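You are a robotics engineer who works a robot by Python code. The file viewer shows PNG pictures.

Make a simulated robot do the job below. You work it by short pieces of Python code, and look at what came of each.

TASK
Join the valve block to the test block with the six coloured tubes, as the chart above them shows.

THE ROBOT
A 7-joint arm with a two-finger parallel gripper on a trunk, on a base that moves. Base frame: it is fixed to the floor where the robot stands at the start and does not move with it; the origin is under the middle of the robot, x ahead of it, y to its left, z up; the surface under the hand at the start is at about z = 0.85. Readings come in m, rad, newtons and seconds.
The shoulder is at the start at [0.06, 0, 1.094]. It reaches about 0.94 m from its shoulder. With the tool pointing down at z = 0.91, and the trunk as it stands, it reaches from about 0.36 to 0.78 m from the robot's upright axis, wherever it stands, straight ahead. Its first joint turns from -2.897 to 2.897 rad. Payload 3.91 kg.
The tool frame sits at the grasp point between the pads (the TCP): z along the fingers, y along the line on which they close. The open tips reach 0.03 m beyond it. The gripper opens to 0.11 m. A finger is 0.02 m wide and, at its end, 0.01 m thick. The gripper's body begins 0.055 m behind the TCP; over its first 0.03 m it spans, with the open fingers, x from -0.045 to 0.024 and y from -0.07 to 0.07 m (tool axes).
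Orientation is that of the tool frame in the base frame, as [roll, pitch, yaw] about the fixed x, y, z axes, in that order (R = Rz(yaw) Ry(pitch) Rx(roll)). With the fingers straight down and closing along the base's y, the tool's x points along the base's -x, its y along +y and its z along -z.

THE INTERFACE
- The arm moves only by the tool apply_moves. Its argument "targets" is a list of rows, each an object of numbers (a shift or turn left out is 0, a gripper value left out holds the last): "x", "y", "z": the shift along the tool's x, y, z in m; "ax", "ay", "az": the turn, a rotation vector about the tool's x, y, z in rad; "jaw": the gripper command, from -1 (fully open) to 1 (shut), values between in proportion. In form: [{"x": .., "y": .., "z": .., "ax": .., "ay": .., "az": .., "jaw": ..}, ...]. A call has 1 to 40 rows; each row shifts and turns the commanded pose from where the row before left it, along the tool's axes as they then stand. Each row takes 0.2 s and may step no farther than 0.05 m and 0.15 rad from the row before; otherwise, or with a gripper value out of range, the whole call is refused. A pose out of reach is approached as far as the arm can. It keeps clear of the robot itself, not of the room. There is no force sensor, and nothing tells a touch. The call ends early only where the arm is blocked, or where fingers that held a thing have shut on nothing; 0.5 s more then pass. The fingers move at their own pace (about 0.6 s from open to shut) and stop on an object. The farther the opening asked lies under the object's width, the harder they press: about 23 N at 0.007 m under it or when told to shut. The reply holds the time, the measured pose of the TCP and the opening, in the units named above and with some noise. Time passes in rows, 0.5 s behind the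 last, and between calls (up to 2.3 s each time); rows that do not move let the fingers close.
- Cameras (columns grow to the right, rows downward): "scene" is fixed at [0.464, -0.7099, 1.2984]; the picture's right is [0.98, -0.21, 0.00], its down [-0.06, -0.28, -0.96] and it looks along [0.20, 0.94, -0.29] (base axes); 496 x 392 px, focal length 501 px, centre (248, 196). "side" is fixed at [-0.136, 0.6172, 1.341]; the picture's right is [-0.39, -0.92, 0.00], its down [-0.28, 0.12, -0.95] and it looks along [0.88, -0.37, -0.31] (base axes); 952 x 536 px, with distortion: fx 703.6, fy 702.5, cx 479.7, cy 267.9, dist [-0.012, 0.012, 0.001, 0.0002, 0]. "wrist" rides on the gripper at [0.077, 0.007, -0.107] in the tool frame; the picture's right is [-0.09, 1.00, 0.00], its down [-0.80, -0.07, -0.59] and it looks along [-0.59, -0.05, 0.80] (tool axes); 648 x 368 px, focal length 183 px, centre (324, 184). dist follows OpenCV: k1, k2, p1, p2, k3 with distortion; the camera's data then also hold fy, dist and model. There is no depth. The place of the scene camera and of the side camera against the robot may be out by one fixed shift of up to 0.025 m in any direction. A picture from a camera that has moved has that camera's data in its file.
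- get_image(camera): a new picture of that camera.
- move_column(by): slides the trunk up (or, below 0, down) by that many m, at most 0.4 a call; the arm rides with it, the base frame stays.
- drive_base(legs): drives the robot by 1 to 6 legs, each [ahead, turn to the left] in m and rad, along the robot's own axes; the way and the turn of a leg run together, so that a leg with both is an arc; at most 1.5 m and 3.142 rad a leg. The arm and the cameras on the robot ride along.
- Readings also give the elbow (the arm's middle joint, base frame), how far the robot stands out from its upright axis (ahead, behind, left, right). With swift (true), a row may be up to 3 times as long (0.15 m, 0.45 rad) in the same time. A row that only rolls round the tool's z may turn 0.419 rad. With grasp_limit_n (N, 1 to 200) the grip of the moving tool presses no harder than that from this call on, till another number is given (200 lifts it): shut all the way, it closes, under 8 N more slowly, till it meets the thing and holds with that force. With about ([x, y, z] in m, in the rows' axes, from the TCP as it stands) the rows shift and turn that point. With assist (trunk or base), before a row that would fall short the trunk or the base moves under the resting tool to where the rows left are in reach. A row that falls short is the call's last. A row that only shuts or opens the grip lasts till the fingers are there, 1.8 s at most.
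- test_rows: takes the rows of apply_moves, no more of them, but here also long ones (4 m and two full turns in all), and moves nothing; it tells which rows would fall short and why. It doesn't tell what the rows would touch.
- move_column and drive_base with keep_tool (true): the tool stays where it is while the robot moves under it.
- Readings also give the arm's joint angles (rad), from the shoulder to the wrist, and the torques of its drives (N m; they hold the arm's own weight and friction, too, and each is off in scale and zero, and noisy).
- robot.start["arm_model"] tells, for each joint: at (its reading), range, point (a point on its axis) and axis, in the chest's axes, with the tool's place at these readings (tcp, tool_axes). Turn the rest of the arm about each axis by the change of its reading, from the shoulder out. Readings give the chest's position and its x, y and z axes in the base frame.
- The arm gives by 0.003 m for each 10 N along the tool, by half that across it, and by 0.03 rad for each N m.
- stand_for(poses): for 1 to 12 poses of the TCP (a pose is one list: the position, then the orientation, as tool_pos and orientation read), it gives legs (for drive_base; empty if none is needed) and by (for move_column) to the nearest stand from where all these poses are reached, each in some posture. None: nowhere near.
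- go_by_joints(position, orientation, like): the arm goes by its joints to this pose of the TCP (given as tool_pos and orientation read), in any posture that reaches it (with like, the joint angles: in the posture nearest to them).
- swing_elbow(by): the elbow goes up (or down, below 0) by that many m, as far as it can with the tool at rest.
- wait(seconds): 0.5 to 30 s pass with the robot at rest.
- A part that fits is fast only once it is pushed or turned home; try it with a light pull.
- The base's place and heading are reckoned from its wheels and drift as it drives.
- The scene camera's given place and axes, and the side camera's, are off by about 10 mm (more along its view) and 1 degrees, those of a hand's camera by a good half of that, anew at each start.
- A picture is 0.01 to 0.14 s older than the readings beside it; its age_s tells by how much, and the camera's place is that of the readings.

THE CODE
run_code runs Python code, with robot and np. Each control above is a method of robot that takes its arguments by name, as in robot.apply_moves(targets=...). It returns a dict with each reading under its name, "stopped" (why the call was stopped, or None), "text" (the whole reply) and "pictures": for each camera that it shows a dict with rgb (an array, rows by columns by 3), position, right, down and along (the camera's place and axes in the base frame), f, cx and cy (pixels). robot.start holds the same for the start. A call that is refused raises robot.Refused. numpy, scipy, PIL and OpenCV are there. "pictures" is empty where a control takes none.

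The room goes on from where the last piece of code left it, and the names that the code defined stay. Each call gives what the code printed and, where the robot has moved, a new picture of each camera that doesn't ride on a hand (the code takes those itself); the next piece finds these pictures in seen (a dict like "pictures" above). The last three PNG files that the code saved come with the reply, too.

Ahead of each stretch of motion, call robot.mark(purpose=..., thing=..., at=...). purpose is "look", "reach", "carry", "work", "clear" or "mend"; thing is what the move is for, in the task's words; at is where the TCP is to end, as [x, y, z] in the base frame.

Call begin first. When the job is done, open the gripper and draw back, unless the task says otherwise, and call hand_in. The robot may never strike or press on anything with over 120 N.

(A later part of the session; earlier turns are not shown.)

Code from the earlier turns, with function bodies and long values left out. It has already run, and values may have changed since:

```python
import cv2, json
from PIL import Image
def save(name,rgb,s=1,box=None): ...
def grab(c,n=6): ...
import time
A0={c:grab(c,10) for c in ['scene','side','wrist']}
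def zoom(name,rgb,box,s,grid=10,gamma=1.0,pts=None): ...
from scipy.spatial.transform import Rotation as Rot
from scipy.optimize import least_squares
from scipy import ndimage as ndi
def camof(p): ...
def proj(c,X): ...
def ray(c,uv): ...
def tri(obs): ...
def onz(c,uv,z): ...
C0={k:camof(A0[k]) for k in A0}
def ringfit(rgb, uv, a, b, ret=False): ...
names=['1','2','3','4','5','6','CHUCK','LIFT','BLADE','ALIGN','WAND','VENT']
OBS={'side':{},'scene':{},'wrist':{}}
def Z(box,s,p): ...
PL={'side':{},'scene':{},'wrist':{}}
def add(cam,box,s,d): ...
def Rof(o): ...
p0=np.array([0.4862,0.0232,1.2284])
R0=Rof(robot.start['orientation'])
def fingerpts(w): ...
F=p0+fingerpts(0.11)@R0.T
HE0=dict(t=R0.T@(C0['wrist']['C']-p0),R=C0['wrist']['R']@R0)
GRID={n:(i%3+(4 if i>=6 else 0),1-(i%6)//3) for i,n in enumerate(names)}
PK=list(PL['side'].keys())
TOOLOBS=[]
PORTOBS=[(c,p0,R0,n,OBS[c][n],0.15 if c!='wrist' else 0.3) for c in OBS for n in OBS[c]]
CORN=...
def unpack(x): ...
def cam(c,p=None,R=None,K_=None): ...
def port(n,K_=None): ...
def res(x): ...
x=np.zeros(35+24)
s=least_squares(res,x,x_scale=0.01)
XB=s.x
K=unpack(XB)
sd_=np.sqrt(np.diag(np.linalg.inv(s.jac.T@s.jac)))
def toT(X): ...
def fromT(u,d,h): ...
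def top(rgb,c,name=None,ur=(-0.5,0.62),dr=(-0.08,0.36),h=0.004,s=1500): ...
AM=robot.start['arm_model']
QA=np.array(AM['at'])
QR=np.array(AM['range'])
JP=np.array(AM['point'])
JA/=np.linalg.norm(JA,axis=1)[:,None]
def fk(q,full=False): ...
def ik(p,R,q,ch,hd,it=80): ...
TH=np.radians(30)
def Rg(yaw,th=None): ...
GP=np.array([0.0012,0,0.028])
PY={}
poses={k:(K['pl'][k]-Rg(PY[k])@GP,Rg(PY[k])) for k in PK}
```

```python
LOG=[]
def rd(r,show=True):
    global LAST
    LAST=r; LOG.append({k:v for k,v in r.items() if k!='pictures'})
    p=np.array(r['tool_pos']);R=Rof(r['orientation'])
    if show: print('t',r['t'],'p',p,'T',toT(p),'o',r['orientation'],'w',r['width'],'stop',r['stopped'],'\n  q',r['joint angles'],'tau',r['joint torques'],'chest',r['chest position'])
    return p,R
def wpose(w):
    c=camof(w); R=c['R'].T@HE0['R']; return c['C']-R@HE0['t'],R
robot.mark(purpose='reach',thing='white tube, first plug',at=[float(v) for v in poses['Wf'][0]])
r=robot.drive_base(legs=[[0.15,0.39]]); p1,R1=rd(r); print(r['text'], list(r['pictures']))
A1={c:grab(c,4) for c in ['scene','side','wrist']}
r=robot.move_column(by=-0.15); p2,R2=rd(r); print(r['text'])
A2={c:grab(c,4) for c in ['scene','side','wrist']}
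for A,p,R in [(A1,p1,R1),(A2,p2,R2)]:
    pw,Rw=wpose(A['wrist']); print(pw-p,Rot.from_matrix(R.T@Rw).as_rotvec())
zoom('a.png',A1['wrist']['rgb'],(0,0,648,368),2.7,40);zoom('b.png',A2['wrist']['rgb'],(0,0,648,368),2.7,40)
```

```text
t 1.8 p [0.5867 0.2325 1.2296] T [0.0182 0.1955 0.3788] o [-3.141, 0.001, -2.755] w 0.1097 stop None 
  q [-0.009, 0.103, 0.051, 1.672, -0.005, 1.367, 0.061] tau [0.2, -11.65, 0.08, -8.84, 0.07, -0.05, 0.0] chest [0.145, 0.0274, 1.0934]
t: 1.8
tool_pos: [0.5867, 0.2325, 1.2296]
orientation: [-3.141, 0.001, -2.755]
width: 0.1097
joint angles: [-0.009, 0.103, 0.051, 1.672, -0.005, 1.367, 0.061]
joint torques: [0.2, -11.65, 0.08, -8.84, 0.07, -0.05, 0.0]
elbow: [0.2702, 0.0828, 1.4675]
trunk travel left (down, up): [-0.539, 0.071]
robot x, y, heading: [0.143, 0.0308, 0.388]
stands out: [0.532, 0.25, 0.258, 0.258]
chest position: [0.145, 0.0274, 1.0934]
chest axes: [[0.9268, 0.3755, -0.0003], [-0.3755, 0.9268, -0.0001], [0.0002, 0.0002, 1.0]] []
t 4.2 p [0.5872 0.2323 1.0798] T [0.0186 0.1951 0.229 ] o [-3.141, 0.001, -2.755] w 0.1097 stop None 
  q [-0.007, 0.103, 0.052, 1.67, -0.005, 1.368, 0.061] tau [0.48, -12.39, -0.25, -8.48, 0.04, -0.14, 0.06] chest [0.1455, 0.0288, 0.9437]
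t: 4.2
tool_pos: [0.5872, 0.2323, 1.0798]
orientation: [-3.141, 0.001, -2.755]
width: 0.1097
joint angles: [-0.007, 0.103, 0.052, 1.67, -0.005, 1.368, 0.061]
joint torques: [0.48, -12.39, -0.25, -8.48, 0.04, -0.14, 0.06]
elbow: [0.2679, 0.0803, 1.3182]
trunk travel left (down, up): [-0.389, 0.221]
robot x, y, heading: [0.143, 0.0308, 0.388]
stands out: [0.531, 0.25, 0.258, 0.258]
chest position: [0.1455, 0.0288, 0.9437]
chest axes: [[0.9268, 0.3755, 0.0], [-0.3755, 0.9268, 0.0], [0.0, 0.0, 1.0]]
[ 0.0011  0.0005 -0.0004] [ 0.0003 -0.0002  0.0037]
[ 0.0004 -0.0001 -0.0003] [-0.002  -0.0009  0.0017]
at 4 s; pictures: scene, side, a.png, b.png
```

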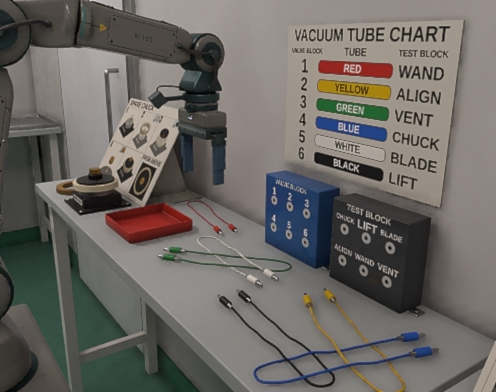

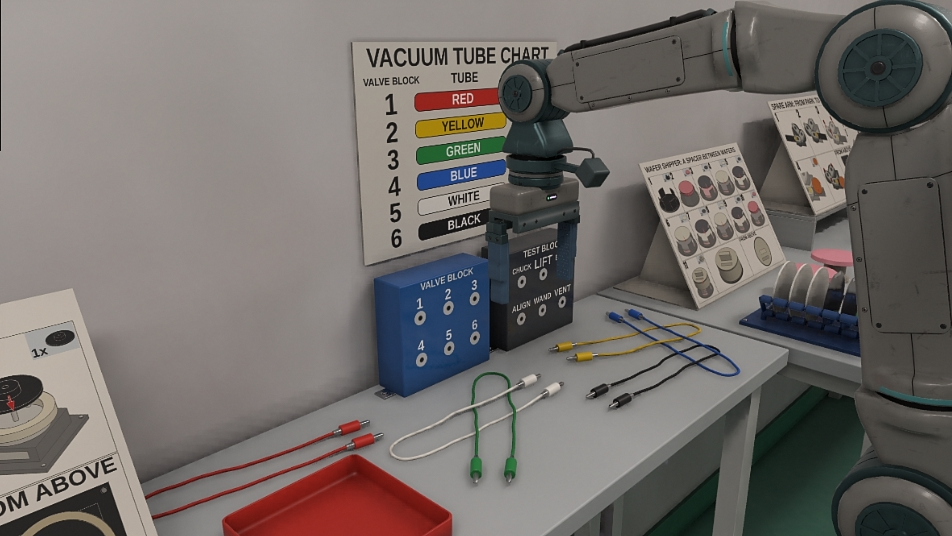

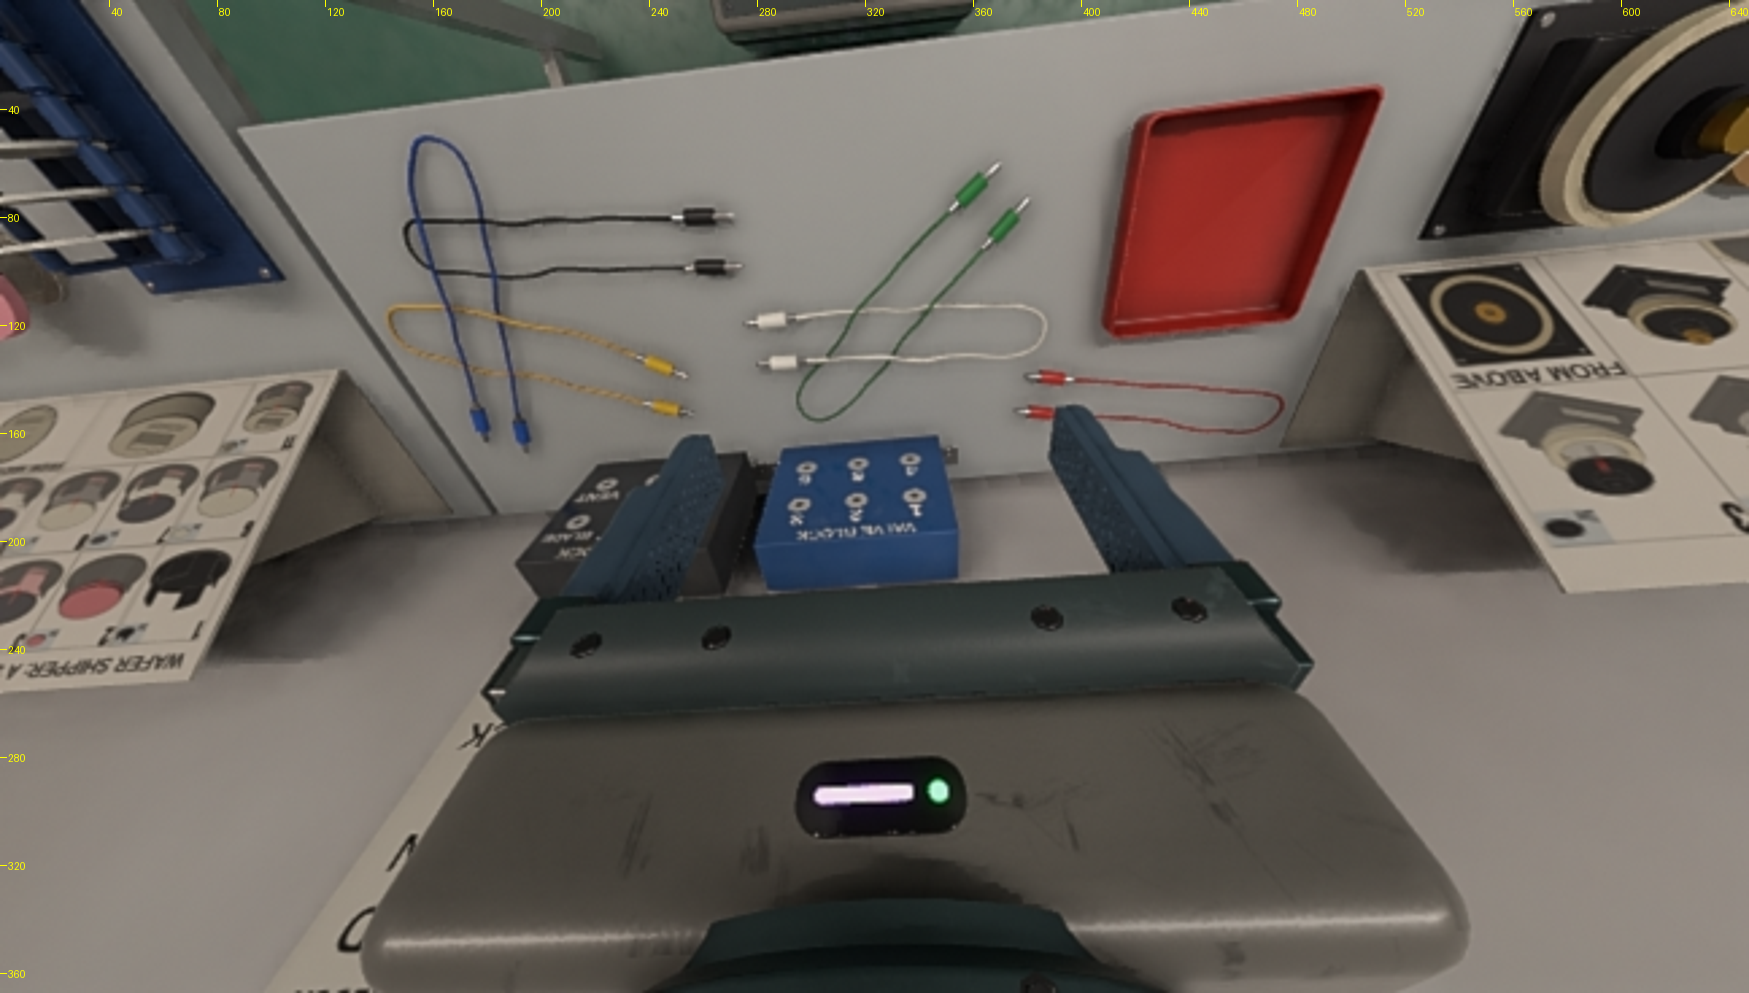

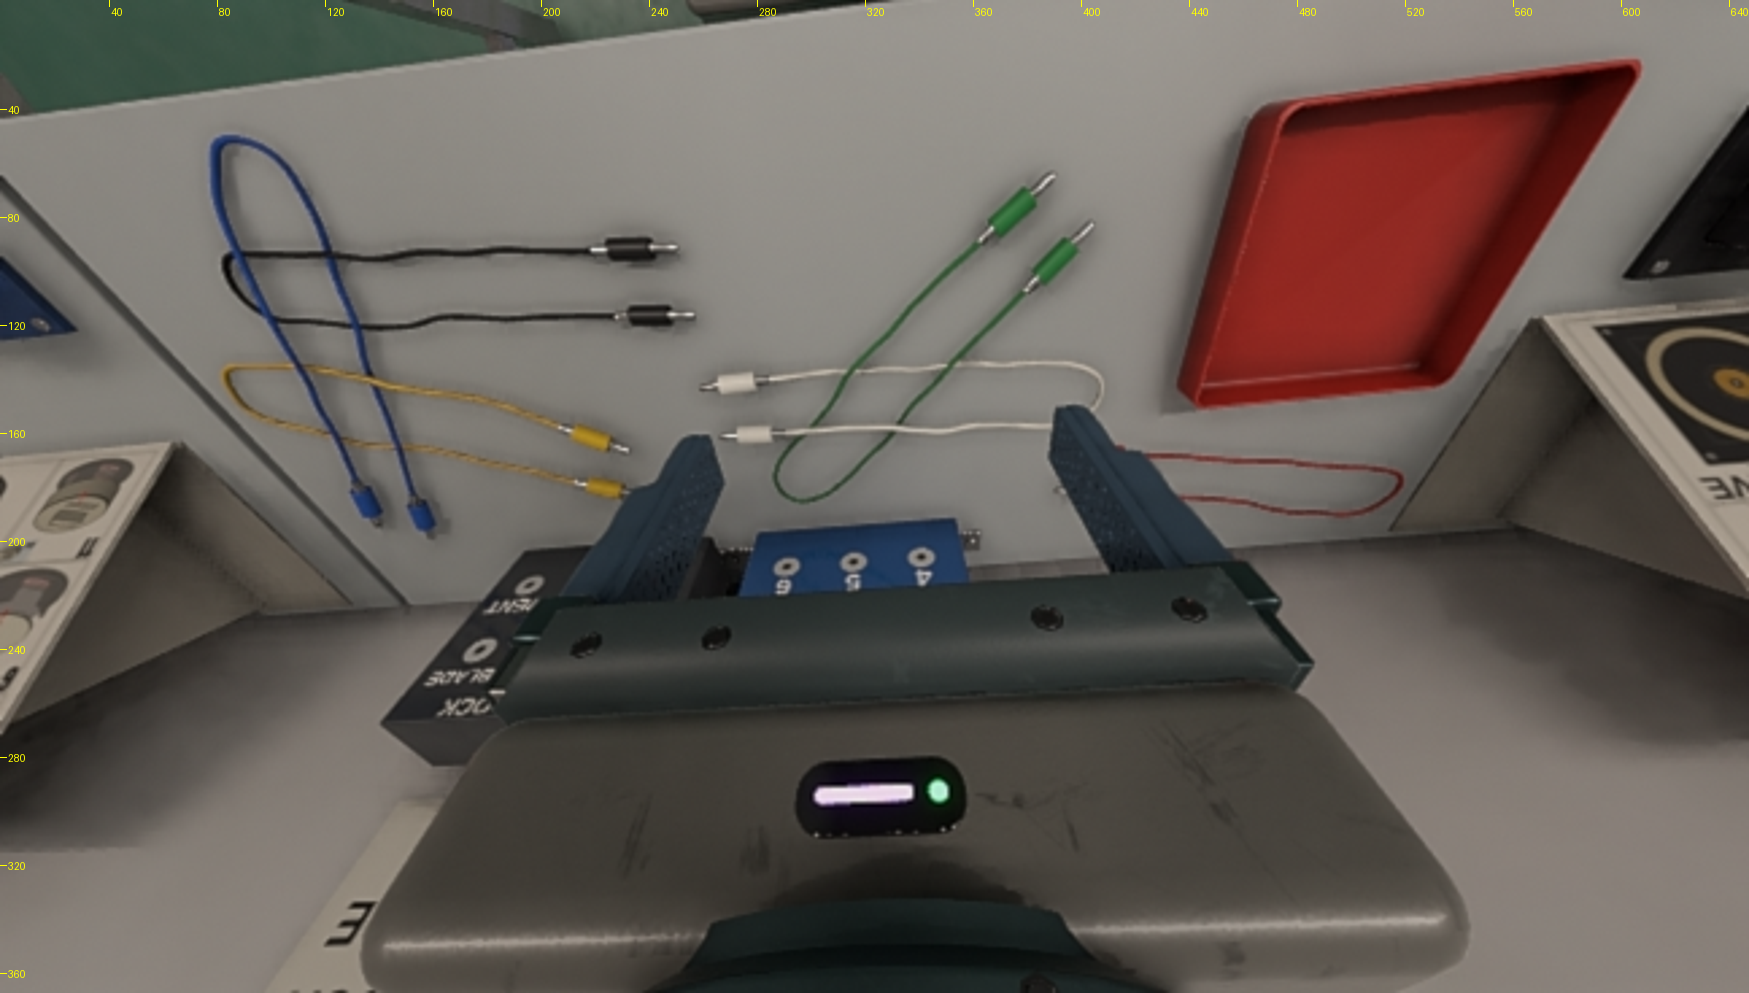

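```python
from scipy.special import erf
RO,RI=0.0105,0.0035
def boxhit(C,D,lo,hi):
    with np.errstate(divide='ignore',invalid='ignore'):
        t1=(lo-C)/D;t2=(hi-C)/D
    tn=np.minimum(t1,t2); a=tn.max(-1);b=np.maximum(t1,t2).min(-1)
    return np.where((a<b)&(a>0),a,np.inf),tn.argmax(-1)
def gripboxes(w,m=0):
    B=[]
    for s in(1,-1):
        for t,z0,z1 in((0.01,0.0,0.03),(0.015,-0.055,0.002)):
            ys=sorted([s*w/2,s*(w/2+t)]); B.append((np.array([-.01,ys[0],z0])-m,np.array([.01,ys[1],z1])+m))
    B.append((np.array([-.024,-.06,-.105])-m,np.array([.024,.06,-.055])+m)); B.append((np.array([-.045,-.035,-.095])-m,np.array([-.024,.035,-.057])+m))
    B.append((np.array([-.035,-.035,-.24])-m,np.array([.035,.035,-.105])+m))
    return B
def occl(c,uv,p,R,w,m=0.002):
    D=ray(c,uv)@R; C=R.T@(c['C']-p)
    return np.min([boxhit(C,D,lo,hi)[0] for lo,hi in gripboxes(w,m)],0)
def portfit(rgb,c,n,tool=None,extra=None,init=(0,0),free=False):
    X=port(n); uv0=proj(c,X); up=np.array([0,0,1.])
    an=np.linspace(0,2*np.pi,24); ring=proj(c,X+RO*1.1*(np.outer(np.cos(an),K['u'])+np.outer(np.sin(an),up)))+init
    x0,y0=np.floor(ring.min(0)-4).astype(int);x1,y1=np.ceil(ring.max(0)+4).astype(int)
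    H,W=rgb.shape[:2]
    if x0<0 or y0<0 or x1>=W or y1>=H or (X-c['C'])@c['R'][2]<0.03: return None
    ys,xs=np.mgrid[y0:y1+1,x0:x1+1]; I=np.asarray(rgb,float)[ys,xs]@[.3,.59,.11]; UV=np.stack([xs,ys],-1).astype(float)
    ok=np.ones(I.shape,bool)
    if tool is not None: ok&=~np.isfinite(occl(c,UV,*tool))
    if extra is not None: ok&=~extra(c,UV)
    def rad(s):
        d=ray(c,UV-s);P=c['C']+d*(((X-c['C'])@K['n'])/(d@K['n']))[...,None]; r=np.linalg.norm(P-X,axis=-1)
        gy,gx=np.gradient(P,axis=(0,1)); e=(P-X)/(r[...,None]+1e-9)
        return r,np.hypot((gx*e).sum(-1),(gy*e).sum(-1))+1e-9
    def f(p,w):
        r,g=rad(p[:2]); o=0.5*(1+erf((p[3]*1e-3-r)/g/p[2])); i=0.5*(1+erf((p[4]*1e-3-r)/g/p[2]))
        A=np.stack([1-o,o-i,i],-1)[w]; co=np.linalg.lstsq(A,I[w],rcond=None)[0]; f.co=co
        k=1 if free else 200
        return np.r_[A@co-I[w],(p[2]-0.9)*30,(p[3]-RO*1e3)*k,(p[4]-RI*1e3)*k]
    best=None
    for dx in range(-3,4):
        for dy in range(-3,4):
            s=np.array([dx,dy])+init; r,g=rad(s); m=(r<RO)&(r>RI)&ok; m2=(r<RI)&ok
            if m.sum()<8: continue
            sc=I[m].mean()-(0.3*I[m2].mean() if m2.any() else 20)
            if best is None or sc>best[0]: best=(sc,s)
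    if best is None: return None
    p=np.r_[best[1],0.9,RO*1e3,RI*1e3]
    for it in range(2):
        r,g=rad(p[:2]); w0=((r-RO)/g<2.0); w=w0&ok
        if w.sum()<12: return None
        s=least_squares(f,p,args=(w,),loss='soft_l1',f_scale=5); p=s.x
    f(p,w)
    return dict(uv=uv0+p[:2],d=p[:2],vis=w.sum()/w0.sum(),rms=np.sqrt(np.mean(s.fun**2)),co=f.co,p=p)
for nm,A,p,R in [('0',A0,p0,R0),('1',A1,p1,R1),('2',A2,p2,R2)]:
    for c in (['wrist','side','scene'] if nm=='0' else ['wrist']):
        for n in names:
            o=portfit(A[c]['rgb'],cam(c,p,R),n,(p,R,0.11),free=True)
            if o and o['vis']>0.8: print(nm,c,n,o['p'].round(2),round(o['vis'],2),round(o['rms'],1),o['co'].round())
F=p2+fingerpts(0.11)@R2.T
zoom('a.png',A2['wrist']['rgb'],(205,55,415,175),8,20,pts=[proj(cam('wrist',p2,R2),K['pl'][k]) for k in PK])
zoom('b.png',A2['side']['rgb'],(475,150,620,300),7,10,gamma=0.7,pts=proj(K['side'],F))
zoom('c.png',A2['scene']['rgb'],(140,80,240,195),9,10,gamma=0.7,pts=proj(K['scene'],F))
```

```text
0 wrist 6 [-0.12 -0.01  0.67 10.61  3.31] 0.82 13.2 [ 63. 150.  52.]
0 side 1 [ 0.09  0.08  0.57 10.63  3.67] 1.0 5.8 [ 55. 145.  18.]
0 side 2 [ 0.12  0.06  0.45 10.5   3.73] 1.0 6.2 [ 57. 147.  24.]
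0 side 3 [ 0.1  -0.02 -0.47 10.5   3.65] 1.0 7.6 [ 23. -69.  56.]
0 side 4 [ 0.13  0.09  0.54 10.65  3.64] 1.0 6.1 [ 55. 146.  22.]
0 side 5 [ 0.09 -0.01  0.44 10.64  3.61] 1.0 5.8 [ 57. 148.  24.]
0 side 6 [ 0.14  0.09  0.41 10.67  3.72] 1.0 6.2 [ 59. 150.  27.]
0 side CHUCK [ 0.11 -0.05 -0.42 10.48  3.72] 1.0 6.1 [ 26. -80.  44.]
0 side LIFT [ 0.1  -0.02  0.45 10.43  3.74] 1.0 7.5 [ 41. 150.  26.]
0 side BLADE [ 0.09  0.06  0.45 10.39  3.89] 1.0 7.0 [ 40. 150.  23.]
0 side ALIGN [ 0.1  -0.05  0.47 10.67  3.64] 1.0 7.9 [ 45. 150.  23.]
0 side WAND [ 0.12  0.03  0.51 10.52  3.76] 1.0 8.3 [ 44. 151.  26.]
0 side VENT [ 0.11 -0.03  0.56 10.65  3.89] 1.0 8.3 [ 39. 150.  22.]
0 scene 1 [-0.1   0.01  0.69 10.79  3.58] 1.0 10.0 [ 55. 149.  50.]
0 scene 2 [-0.06  0.08  0.67 10.81  3.52] 1.0 10.2 [ 57. 149.  48.]
0 scene 3 [-0.1   0.04  0.72 10.82  3.43] 1.0 7.2 [ 59. 150.  42.]
0 scene 4 [-0.11  0.04  0.66 10.87  3.59] 1.0 9.1 [ 60. 149.  57.]
0 scene 5 [-0.02  0.04  0.66 10.91  3.63] 1.0 8.6 [ 60. 151.  53.]
0 scene 6 [-0.09  0.02  0.65 10.84  3.33] 1.0 7.6 [ 58. 149.  44.]
0 scene CHUCK [-0.15  0.02  0.72 10.76  3.38] 1.0 3.7 [ 44. 150.  31.]
0 scene LIFT [-0.15  0.03  0.75 10.75  3.38] 1.0 4.3 [ 45. 148.  30.]
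0 scene BLADE [-0.15  0.03  0.8  10.77  3.31] 1.0 4.1 [ 39. 145.  19.]
0 scene ALIGN [-0.08 -0.01  0.73 10.96  3.47] 1.0 4.4 [ 42. 149.  39.]
0 scene WAND [-0.07  0.    0.76 10.85  3.37] 1.0 4.7 [ 42. 147.  31.]
0 scene VENT [-0.11 -0.    0.77 10.9   3.35] 1.0 4.6 [ 40. 144.  25.]
1 wrist 1 [-0.32 -0.39  0.58 10.79  3.62] 1.0 23.5 [ 71. 149.  63.]
1 wrist 2 [-0.47 -0.5   0.53 10.65  3.96] 1.0 16.5 [ 66. 148.  64.]
1 wrist 3 [-0.54 -0.49  0.51 10.67  3.73] 1.0 12.4 [ 62. 144.  60.]
1 wrist 4 [-0.29 -0.37  0.69 10.68  3.83] 1.0 16.0 [ 66. 149.  69.]
1 wrist 5 [-0.41 -0.4   0.65 10.71  3.44] 1.0 15.7 [ 66. 148.  50.]
1 wrist 6 [-0.5  -0.38  0.69 10.57  3.75] 1.0 16.7 [ 64. 148.  74.]
1 wrist BLADE [-0.95 -0.48  0.66 10.75  3.77] 0.94 8.7 [ 46. 137.  61.]
1 wrist VENT [-0.8  -0.45  0.58 10.4   4.01] 0.93 16.4 [ 60. 139.  77.]
at 4 s; pictures: a.png, b.png, c.png
```

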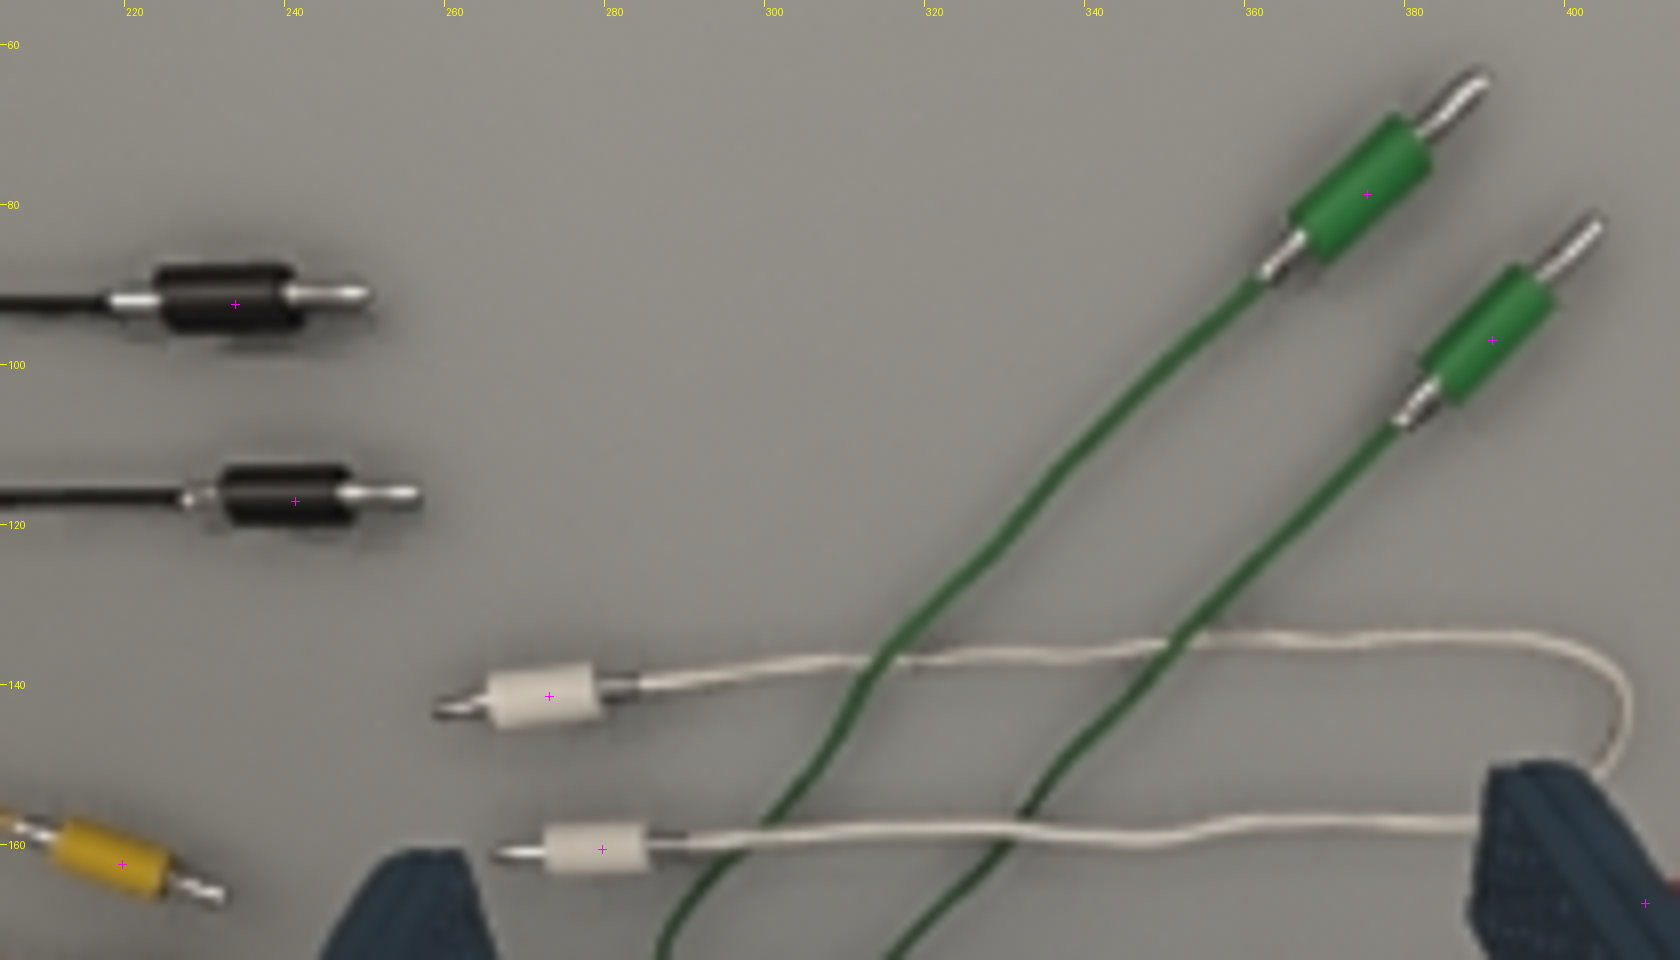

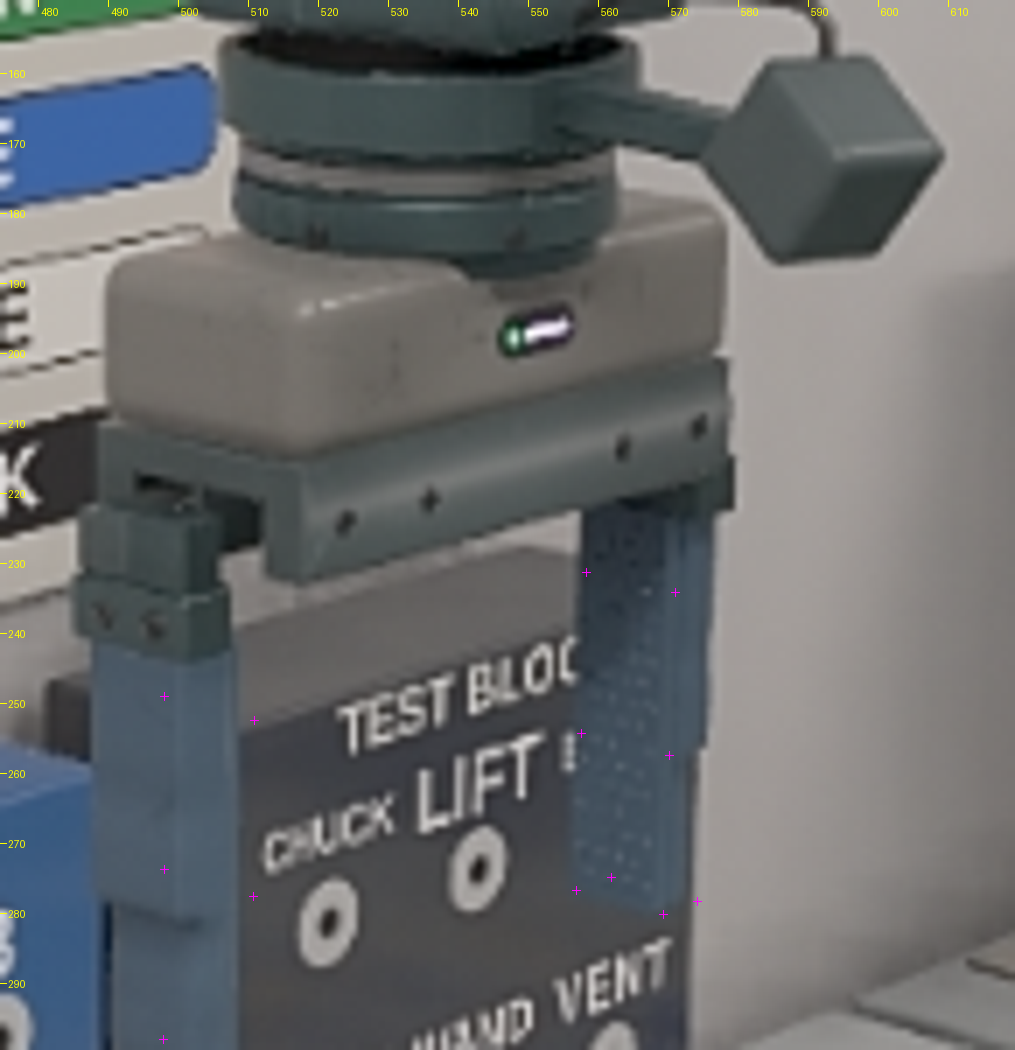

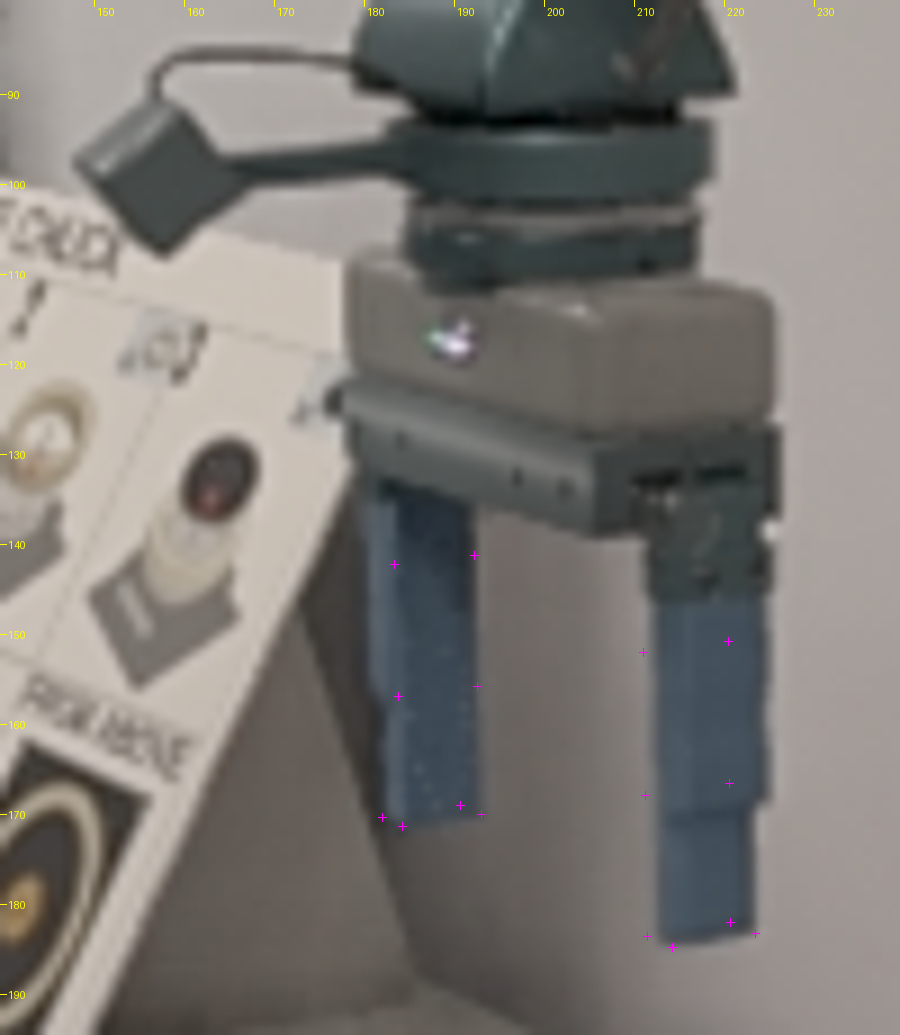

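```python
RO=0.0107
DIM=dict(R=0.007,H=0.013,rs=0.003,tip=0.029,rf=0.0035,fe=0.023)
def cylhit(C,D,c0,a,r,s0,s1):
    o=C-c0; oa=o@a; Da=D@a; op=o-oa*a; Dp=D-Da[...,None]*a
    A=(Dp*Dp).sum(-1);B=Dp@op;Cc=op@op-r*r; disc=B*B-A*Cc; sq=np.sqrt(np.maximum(disc,0))
    t1=(-B-sq)/A;t2=(-B+sq)/A
    with np.errstate(divide='ignore',invalid='ignore'):
        u1=(s0-oa)/Da;u2=(s1-oa)/Da
    un=np.minimum(u1,u2);uf=np.maximum(u1,u2)
    tn=np.maximum(t1,un);tf=np.minimum(t2,uf); hit=(disc>0)&(tn<tf)
    return np.where(hit,tn,np.inf),un>t1
def axis(yaw,pitch=0): return np.array([np.cos(yaw)*np.cos(pitch),np.sin(yaw)*np.cos(pitch),np.sin(pitch)])
class PV:
    def __init__(s,rgb,c,X,a,tool=None,pt=None,ss=4,sig=0.55,m=0.001):
        s.c=c;s.ss=ss;s.sig=sig
        e=proj(c,np.array([X+a*0.031,X-a*0.02])); rp=0.008*c['fx']/((X-c['C'])@c['R'][2])*1.3+4
        x0,y0=np.floor(e.min(0)-rp).astype(int);x1,y1=np.ceil(e.max(0)+rp).astype(int)
        H,W=rgb.shape[:2]; s.good=not(x0<0 or y0<0 or x1>=W or y1>=H or (X-c['C'])@c['R'][2]<0.03)
        if not s.good: return
        s.box=(x0,y0,x1,y1); s.I=np.asarray(rgb,float)[y0:y1,x0:x1]
        ys,xs=np.mgrid[0:(y1-y0)*ss,0:(x1-x0)*ss]; s.UV=np.stack([x0-.5+(xs+.5)/ss,y0-.5+(ys+.5)/ss],-1)+np.random.RandomState(0).uniform(-.5,.5,xs.shape+(2,))/ss; s.D=ray(c,s.UV)
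        ys,xs=np.mgrid[y0:y1,x0:x1]; s.xs=(xs-xs.mean())/10;s.ys=(ys-ys.mean())/10; s.uv=np.stack([xs,ys],-1).astype(float)
        s.ok=np.ones(xs.shape,bool); s.tf=np.full(s.D.shape[:2],np.inf); s.pt=None
        if tool is not None: s.tf=occl(c,s.UV,*tool,m=-0.0003)
        if pt is not None:
            Xp=port(pt);P=c['C']+s.D*(((Xp-c['C'])@K['n'])/(s.D@K['n']))[...,None]
            r=np.min([np.linalg.norm(P-port(n),axis=-1) for n in names],0); s.pt=((r<RO)&(r>RI),r<=RI)
        s.setmask(X,a)
    def down(s,M):
        M=np.ascontiguousarray(M,np.float32); M=cv2.GaussianBlur(M,(0,0),s.sig*s.ss*0.85); h,w=M.shape[:2]; return M.reshape(h//s.ss,s.ss,w//s.ss,s.ss,-1).mean((1,3))
    def render(s,X,a,dim=None):
        d=dim or DIM; C=s.c['C'];D=s.D
        t0,cap=cylhit(C,D,X,a,d['R'],-d['H'],d['H'])
        t1=np.minimum(cylhit(C,D,X,a,d['rs'],0,d['tip']-0.003)[0],cylhit(C,D,X,a,d['rs']*0.65,0,d['tip'])[0]); t2=cylhit(C,D,X,a,d['rf'],-d['fe'],0)[0]; t3=cylhit(C,D,X,a,0.002,-0.04,0)[0]
        T=np.stack([t0,t1,t2,t3,s.tf],-1); k=np.where(np.isfinite(T.min(-1)),T.argmin(-1),5)
        P=C+D*np.where(k==0,t0,0)[...,None]-X; N=(P-(P@a)[...,None]*a)/d['R']; side=(k==0)&~cap
        l=np.cross([0,0,1],a); l/=np.linalg.norm(l); nz=N[...,2]*side;nl=(N@l)*side
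        L=[side,(k==0)&cap,k==1,k==2,k==3,k==4,k==5,nz,nl]
        if s.pt: L+=[(k==5)&s.pt[0],(k==5)&s.pt[1]]
        return np.concatenate([s.down(np.stack(L[i:i+4],-1)) for i in range(0,len(L),4)],-1)
    def setmask(s,X,a):
        M=s.render(X,a); sl=M[...,0]+M[...,1]; s.area=sl.sum()
        s.w=ndi.binary_dilation(sl+M[...,2]>0.5,iterations=3)
        s.wt=(1-0.6*np.clip(M[...,2]+M[...,3],0,1))[s.w][:,None]; s.fing=M[...,5][s.w].mean() if s.w.any() else 1
    def res(s,X,a,dim=None,img=False):
        M=s.render(X,a,dim); M=np.concatenate([M,(M[...,6]*s.xs)[...,None],(M[...,6]*s.ys)[...,None]],-1); A=M[s.w]; I=s.I[s.w]
        co=np.linalg.solve(A.T@A+1e-3*np.eye(A.shape[1]),A.T@I)
        if img: return M@co
        return (((A@co-I)@np.array([[.3,.59,.11],[.7,-.59,-.11],[-.3,-.59,.89]]).T)*s.wt).ravel()
def gn(f,x,h,it=8,fs=6.):
    x=np.array(x,float)
    for i in range(it):
        r=f(x); J=np.stack([(f(x+h*e)-f(x-h*e))/2 for e in np.eye(len(x))],-1)
        w=1/np.sqrt(1+(r/fs)**2); Hs=J.T@(J*w[:,None]); dx=-np.linalg.solve(Hs+1e-6*np.eye(len(x)),J.T@(w*r))
        dx*=min(1,8/np.abs(dx).max())
        cost=lambda r:np.sqrt(1+(r/fs)**2).sum()
        cs=[(cost(f(x+k*dx*h)),k) for k in (0.5,1,2)]; c,k=min(cs)
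        if c>=cost(r): break
        x=x+k*dx*h
        if np.abs(k*dx).max()<0.08: break
    return x,np.sqrt(np.mean(r*r)),h*np.sqrt(np.diag(np.linalg.inv(Hs+1e-6*np.eye(len(x))))*np.mean(w*r*r))*2
def shiftfit(v,X,yaw,pitch=0,fd=False):
    c=v.c; d=X-c['C']; d/=np.linalg.norm(d); e1=np.cross(d,[0,0,1]);e1/=np.linalg.norm(e1);e2=np.cross(d,e1)
    def g(x):
        dim=dict(DIM)
        if fd: dim['R']=x[3];dim['H']=x[4]
        return X+x[0]*e1+x[1]*e2,axis(x[2],pitch),dim
    x=[0,0,yaw]+([DIM['R'],DIM['H']] if fd else []); h=np.array([2e-4,2e-4,0.015,2e-4,2e-4][:len(x)])
    for i in range(2):
        x,rms,sg=gn(lambda x:v.res(*g(x)),x,h,5); v.setmask(*g(x)[:2])
    return proj(c,g(x)[0]),x,rms,sg
t0=time.time()
for nm,A,c,p,R in [('0',A0,'side',p0,R0),('2',A2,'wrist',p2,R2)]:
    for k in ['Gr','Wn','Kn','Yn','Rn']:
        v=PV(A[c]['rgb'],cam(c,p,R),K['pl'][k],axis(PY[k]),(p,R,0.11))
        if v.good and v.fing<0.05:
            uv,x,rms,sg=shiftfit(v,K['pl'][k],PY[k],fd=True); print(c,k,(x*[1e3,1e3,57.3,1e3,1e3]).round(2),round(rms,1),round(time.time()-t0))
```

```text
side Gr [ -0.09   0.88 149.95   6.57  13.26] 3.5 1
side Wn [ -2.1    1.84 -64.58   7.49  13.5 ] 6.0 2
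side Kn [ -0.3    0.7  109.12   6.47  13.06] 7.5 3
side Yn [-1.    0.79 84.41  7.13 12.73] 6.4 4
side Rn [ -0.08   0.6  -79.92   6.76  12.68] 6.5 5
wrist Gr [  0.17   1.62 149.7    6.41  12.87] 5.5 7
wrist Wn [ -0.61   0.06 -65.56   7.58  13.08] 4.1 7
wrist Kn [  1.12  -0.21 107.91   6.02  12.74] 8.2 8
wrist Yn [ 0.8   0.27 82.83  7.37 12.36] 4.8 9
at 4 s; pictures: none, as the robot has not moved
```

```python
def lin(rgb): return 80*(np.asarray(rgb,float)/128)**2.2
VIEWS=[(p0,R0),(p1,R1),(p2,R2)]
TO=[(c,0,pt,uv,sg*1.6) for c,p,R,pt,uv,sg in TOOLOBS]
for pt,uv in [((.01,.065,.03),(387,820)),((-.01,.055,.03),(483,818)),((.01,-.055,.03),(657,940)),((-.01,-.065,.03),(755,935))]:
    TO.append(('scene',2,np.array(pt),Z((140,80),9,uv),0.7))
PO=[];LO=[];YAWS={k:[] for k in PK}
def addports(A,vi,w,cams=('wrist',),extra=None,only=None,minvis=0.9,show=True):
    p,R=VIEWS[vi]
    for c in cams:
        L=lin(A[c]['rgb'])
        for n in (only or names):
            o=portfit(L,cam(c,p,R),n,(p,R,w),extra)
            if o and o['vis']>=minvis and o['co'][1]>o['co'][0]+25 and np.abs(o['d']).max()<3:
                PO.append((c,vi,n,o['uv'],0.07 if c!='wrist' else 0.13))
                if show: print(vi,c,n,o['p'][:3].round(2),round(o['vis'],2),round(o['rms'],1))
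def addplugs(A,vi,w,cams=('wrist',),only=None,show=True):
    p,R=VIEWS[vi]
    for c in cams:
        L=lin(A[c]['rgb'])
        for k in (only or PK):
            v=PV(L,cam(c,p,R),K['pl'][k],axis(PY[k]),(p,R,w),ss=3)
            if v.good and v.fing<0.05 and v.area>10:
                uv,x,rms,sg=shiftfit(v,K['pl'][k],PY[k],fd=True); LO.append((c,vi,k,uv,0.15)); YAWS[k].append(x[2])
                if show: print(vi,c,k,(x*[1e3,1e3,57.3,1e3,1e3]).round(2),round(rms,1))
def gripboxes(w,m=0):
    B=[]
    for s in(1,-1):
        for t,z0,z1 in((0.01,0.0,0.03),(0.015,-0.055,0.002)):
            ys=sorted([s*w/2,s*(w/2+t)]); B.append((np.array([-.0095,ys[0],z0])-m,np.array([.0095,ys[1],z1])+m))
    B.append((np.array([-.022,-.06,-.1])-m/2,np.array([.022,.06,-.057])+m/2)); B.append((np.array([-.045,-.035,-.095])-m,np.array([-.024,.035,-.057])+m))
    B.append((np.array([-.035,-.035,-.24])-m,np.array([.035,.035,-.105])+m))
    return B
addports(A0,0,0.11,('side','scene','wrist'),show=False); addports(A1,1,0.11,show=False); addports(A2,2,0.11)
addplugs(A0,0,0.11,('side','scene','wrist'),show=False); addplugs(A1,1,0.11,show=False); addplugs(A2,2,0.11)
NB=35+24
def vpose(x,i):
    p,R=VIEWS[i]; d=x[NB+3+6*i:NB+9+6*i]
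    if i==0:
        Rz=Rot.from_euler('z',x[NB+2]).as_matrix(); p=Rz@p+[x[NB],x[NB+1],0]; R=Rz@R
    return p+d[:3],Rot.from_rotvec(d[3:]).as_matrix()@R
def res2(x,parts=False):
    k=unpack(x); V=[vpose(x,i) for i in range(len(VIEWS))]; W=[cam('wrist',p,R,k) for p,R in V]
    cc=lambda c,i: W[i] if c=='wrist' else k[c]
    r={}
    r['prior']=np.concatenate([x[0:3]/0.015,x[3:6]/0.015,x[6:9]/0.015,x[9:12]/0.015,x[12:15]/0.006,x[15:18]/0.008,x[31:34]/0.004,[x[34]/0.001,(x[22]-0.85)/0.005,(x[23]-0.055)/0.0002,(x[24]-0.065)/0.0002,(x[25]-0.007)/0.0002],x[NB:NB+3]/[0.003,0.003,0.005]])
    r['views']=(x[NB+3:].reshape(-1,6)/([0.0003]*3+[0.0012]*3)).ravel()
    r['tool']=np.concatenate([(proj(cc(c,i),V[i][0]+V[i][1]@pt)-uv)/s for c,i,pt,uv,s in TO])
    PP={n:port(n,k) for n in names}
    r['ports']=np.concatenate([(proj(cc(c,i),PP[n])-uv)/s for c,i,n,uv,s in PO])
    r['plugs']=np.concatenate([(proj(cc(c,i),k['pl'][n])-uv)/s for c,i,n,uv,s in LO])
    q=[]
    for c,n,t,uv in CORN:
        X=k['o']+k['u']*k['cu'][n]+0.0003*k['n']; X[2]=k['zt']+t*k['top']; q.append((proj(k[c],X)-uv)/0.5)
    r['corn']=np.concatenate(q)
    return r if parts else np.concatenate(list(r.values()))
def adjust(show=True):
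    global XB,K,SD
    x=np.r_[XB,np.zeros(NB+3+6*len(VIEWS)-len(XB))]
    s=least_squares(res2,x,x_scale=0.001,loss='soft_l1',f_scale=2,max_nfev=12); XB=s.x;K=unpack(XB)
    SD=np.sqrt(np.diag(np.linalg.inv(s.jac.T@s.jac)))
    if show:
        print({k:round(float(np.sqrt(np.mean(v**2))),2) for k,v in res2(XB,True).items()})
        print('he',(XB[12:18]*1e3).round(1),(SD[12:18]*1e3).round(1)); print('o,h,zt,pu,pv,hp',XB[18:26],(SD[18:26]*1e3).round(1),'f',XB[31:35],'drift',XB[NB:NB+3],'last view',(XB[-6:]*1e3).round(2))
adjust()
for k in PK: print(k,K['pl'][k],np.degrees(YAWS[k]).round(1))
```

```text
2 wrist 4 [-0.67 -0.42  0.56] 1.0 9.7
2 wrist 5 [-0.82 -0.45  0.5 ] 1.0 23.7
2 wrist 6 [-0.86 -0.46  0.54] 1.0 14.2
2 wrist VENT [-1.18 -0.47  0.55] 1.0 13.1
2 wrist Gl [ -0.7    1.47 156.89   6.45  12.55] 6.4
2 wrist Gr [ -0.2    1.33 149.46   6.52  12.84] 7.5
2 wrist Wf [ -0.03  -0.01 -70.44   7.22  12.91] 6.8
2 wrist Wn [ -0.39  -0.06 -65.56   7.1   13.03] 5.7
2 wrist Yn [ 1.28  0.11 82.86  6.99 12.66] 6.4
2 wrist Kf [  1.38  -0.3  107.49   6.48  12.76] 8.0
2 wrist Kn [  0.72  -0.26 107.95   6.83  13.21] 9.5
2 wrist Bl [ 2.17  0.66  5.98  7.19 12.06] 3.2
2 wrist Br [ 2.36  0.66  6.36  6.84 12.69] 3.4
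{'prior': 0.75, 'views': 0.35, 'tool': 0.46, 'ports': 0.51, 'plugs': 0.75, 'corn': 0.86}
he [ 5.  -1.8 -4.9 -6.8 -1.9 -4.1] [0.7 0.5 0.8 1.5 2.5 3.1]
o,h,zt,pu,pv,hp [0.7589 0.3228 0.8992 0.394  0.8498 0.055  0.0649 0.0063] [0.8 0.9 0.7 3.9 0.8 0.1 0.1 0.4] f [-0.      0.0019 -0.0012  0.0004] drift [-0.0014 -0.0007 -0.0004] last view [-0.15  0.07 -0.07  0.32  0.28  0.02]
Rf [0.6862 0.4482 0.8561] [-78.6 -76.7 -79.5]
Rn [0.6469 0.4405 0.8561] [-79.6 -78.  -79.3 -81.1]
Gl [0.535  0.3323 0.8561] [156.7 155.3 158.  156.1 156.9]
Gr [0.5186 0.295  0.8561] [150.  153.9 151.9 149.4 149.4]
Wf [0.712  0.1737 0.8561] [-69.4 -69.  -70.9 -69.8 -70.4]
Wn [0.674  0.155  0.8561] [-65.5 -64.  -66.2 -66.4 -65.6]
Yf [0.7991 0.063  0.8561] [93.4 92.2 90.1 92.6]
Yn [0.7527 0.0533 0.8561] [84.6 81.8 81.8 82.3 82.9]
Kf [0.6435 0.093  0.8561] [109.  108.1 107.9 105.5 107.5]
Kn [0.6058 0.0794 0.8561] [108.9 108.5 109.1 107.5 107.9]
Bl [ 0.8745 -0.0891  0.8561] [6.2 0.8 4.  4.5 6. ]
Br [ 0.8723 -0.1305  0.8561] [5.  2.1 6.2 5.8 6.4]
at 4 s; pictures: none, as the robot has not moved
```

```python
from scipy.interpolate import BSpline
for k in PK: PY[k]=float(np.median(YAWS[k]))
GP=np.array([0.0006,0,0.0288]); UP=np.array([0,0,1.])
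def jaw(w): return float(np.clip(1-w/0.055,-1,1))
def state(p,R,gp=None):
    gp=GP if gp is None else gp
    yaw=np.arctan2(-R[0,1],R[1,1]); th=np.arctan2(-R[2,0],-R[2,2])
    yaw=(yaw-K['h']+np.pi)%(2*np.pi)-np.pi+K['h']
    return np.r_[p+R@gp,yaw,th]
def curve(ctrl,v=0.04,w=0.14,acc=0.3,end=0.2,deg=2):
    # ctrl: rows of x,y,z,yaw,tilt; rounded polyline, sampled with eased ends
    ctrl=np.array(ctrl,float); k=min(deg,len(ctrl)-1)
    t=np.r_[[0]*k,np.linspace(0,1,len(ctrl)-k+1),[1]*k]; S=BSpline(t,ctrl,k)(np.linspace(0,1,800))
    d=np.diff(S,axis=0); c=np.r_[0,np.cumsum(((np.linalg.norm(d[:,:3],axis=1)/v)**4+(np.linalg.norm(d[:,3:],axis=1)/w)**4)**.25+1e-9)]
    for n in range(1,200):
        i=np.arange(n); sp=np.minimum(1,np.minimum(acc*(i+1),end*(n-i)**1.2))
        if sp.sum()>=c[-1]: break
    q=np.cumsum(sp)/sp.sum()*c[-1]
    return np.stack([np.interp(q,c,S[:,j]) for j in range(5)],-1)
def toposes(S,start,gp=None):
    gp=GP if gp is None else gp
    s0=state(*start,gp); e=Rot.from_matrix(Rg(s0[3],s0[4]).T@start[1]).as_rotvec(); out=[]
    for i,s in enumerate(S):
        R=Rg(s[3],s[4])@Rot.from_rotvec(e*max(0,1-(i+1)/min(3,len(S)))).as_matrix(); out.append((s[:3]-R@gp,R))
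    return out
def torows(P,start,jaws):
    p,R=start; rows=[]
    if not isinstance(jaws,(list,np.ndarray)): jaws=[jaws]*len(P)
    for (q,Q),j in zip(P,jaws):
        d=R.T@(q-p); a=Rot.from_matrix(R.T@Q).as_rotvec(); row={k:float(v) for k,v in zip(['x','y','z','ax','ay','az'],np.r_[d,a]) if abs(v)>1e-9}
        if j is not None: row['jaw']=float(j)
        if not row: row={'x':0.0}
        rows.append(row); p,R=q,Q
    return rows
def boxd(X,lo,hi):
    q=np.maximum(lo-X,X-hi); return np.linalg.norm(np.maximum(q,0),axis=-1)+np.minimum(q.max(-1),0)
def handpts(w):
    B=gripboxes(w)[:4]+[(np.array([-.024,-.062,-.105]),np.array([.024,.062,-.055])),(np.array([-.045,-.04,-.095]),np.array([-.024,.04,-.057])),(np.array([.072,-.012,-.14]),np.array([.108,.024,-.104]))]
    out=[]
    for lo,hi in B:
        g=np.stack(np.meshgrid(*[np.linspace(a,b,int((b-a)/0.008)+2) for a,b in zip(lo,hi)]),-1).reshape(-1,3); out.append(g[boxd(g,lo,hi)>-1e-6])
    an=np.linspace(0,6.28,16); out+=[np.stack([.045*np.cos(an),.045*np.sin(an),an*0+z],-1) for z in np.linspace(-.25,-.11,8)]
    return np.concatenate(out)
DONE={}
OBST={'block':([-0.035,-0.06,0],[0.365,0,0.168]),'wall':([-2,-1,0],[2,-0.058,2]),'table':([-2,-1,-1],[2,0.33,0]),'tray':([-0.39,0.08,0],[-0.18,0.275,0.04]),'easelL':([-0.8,-0.06,0],[-0.415,0.15,0.3]),'easelR':([0.56,-0.06,0],[1,0.45,0.3])}
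def clear(P,w=0.03):
    H=handpts(w); out={}; q=np.array(LAST['joint angles']); qs=[]
    for i,(p,R) in enumerate(P):
        T=toT(p+H@R.T)
        ob=dict(OBST)
        for n in DONE:
            c=toT(port(n)); ob[n]=(c+[-.007,0,-.007],c+[.007,.04,.007])
        for k,(lo,hi) in ob.items():
            d=boxd(T,np.array(lo),np.array(hi)).min()
            if d<out.get(k,(0.04,))[0]: out[k]=(round(float(d),4),i)
        q,e,sv=ik(p,R,q,np.array(LAST['chest position']),0.385,20); qs.append(np.r_[q,e])
    print(len(P),'rows; clear',out,'qend',q.round(2),'qmax',np.abs(qs).max(0).round(2))
def send(P,jaws=None,start=None,show=True,**kw):
    global CMD,CUR
    start=start or CMD; rows=torows(P,start,jaws)
    for i in range(0,len(rows),40):
        r=robot.apply_moves(targets=rows[i:i+40],**kw)
        if r['stopped']: print('STOPPED',r['text']); break
    CUR=rd(r,show); CMD=P[-1]
    e=CUR[0]-CMD[0]; print('  err u,n,z mm',(np.array([e@K['u'],e@K['n'],e[2]])*1e3).round(2),'rot mrad',(Rot.from_matrix(CMD[1].T@CUR[1]).as_rotvec()*1e3).round(1))
    return r
def snap(n=3): return {c:grab(c,n) for c in ['scene','side','wrist']}
def mark(pur,thing,P): robot.mark(purpose=pur,thing=thing,at=[round(float(v),4) for v in P[0]])
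CMD=CUR=(p2,R2)
g=np.r_[K['pl']['Wf'][:2],0.857,PY['Wf'],TH]; s0=state(*CMD)
S=curve([s0,g+[0,0,0.085,0,0],g+[0,0,0.025,0,0]]); P=toposes(S,CMD); clear(P,0.06)
J=[jaw(w) for w in np.interp(np.arange(len(P)),[0,7],[0.1,0.03])]
print(robot.test_rows(targets=torows(P,CMD,J))['text'])
mark('reach','white tube, first plug',toposes([g],CMD)[0])
r=send(P,J); print(list(r['pictures']))
A=snap(); VIEWS.append(CUR); AV={3:A}
zoom('a.png',A['wrist']['rgb'],(100,0,560,260),3.5,40,pts=[proj(cam('wrist',*CUR),K['pl'][k]) for k in PK])
```

```text
16 rows; clear {'block': (0.035, 15), 'table': (0.0267, 15)} qend [-0.08  0.51 -0.01  1.68 -0.59  1.09  1.99] qmax [0.08 0.51 0.01 1.81 0.59 1.35 1.99 0.  ]
every row is in reach
t 7.8 p [0.7065 0.1867 0.9068] T [0.1056 0.1006 0.057 ] o [-3.139, 0.525, 1.918] w 0.03 stop None 
  q [-0.232, 0.52, -0.213, 1.679, -0.485, 1.054, 1.918] tau [0.02, -19.05, -0.82, -7.04, -0.58, 0.09, 0.03] chest [0.1457, 0.0289, 0.9437]
  err u,n,z mm [-0.23 -0.63 -0.44] rot mrad [ 5.6 -1.4  5.2]
[]
at 8 s; pictures: scene, side, a.png
```

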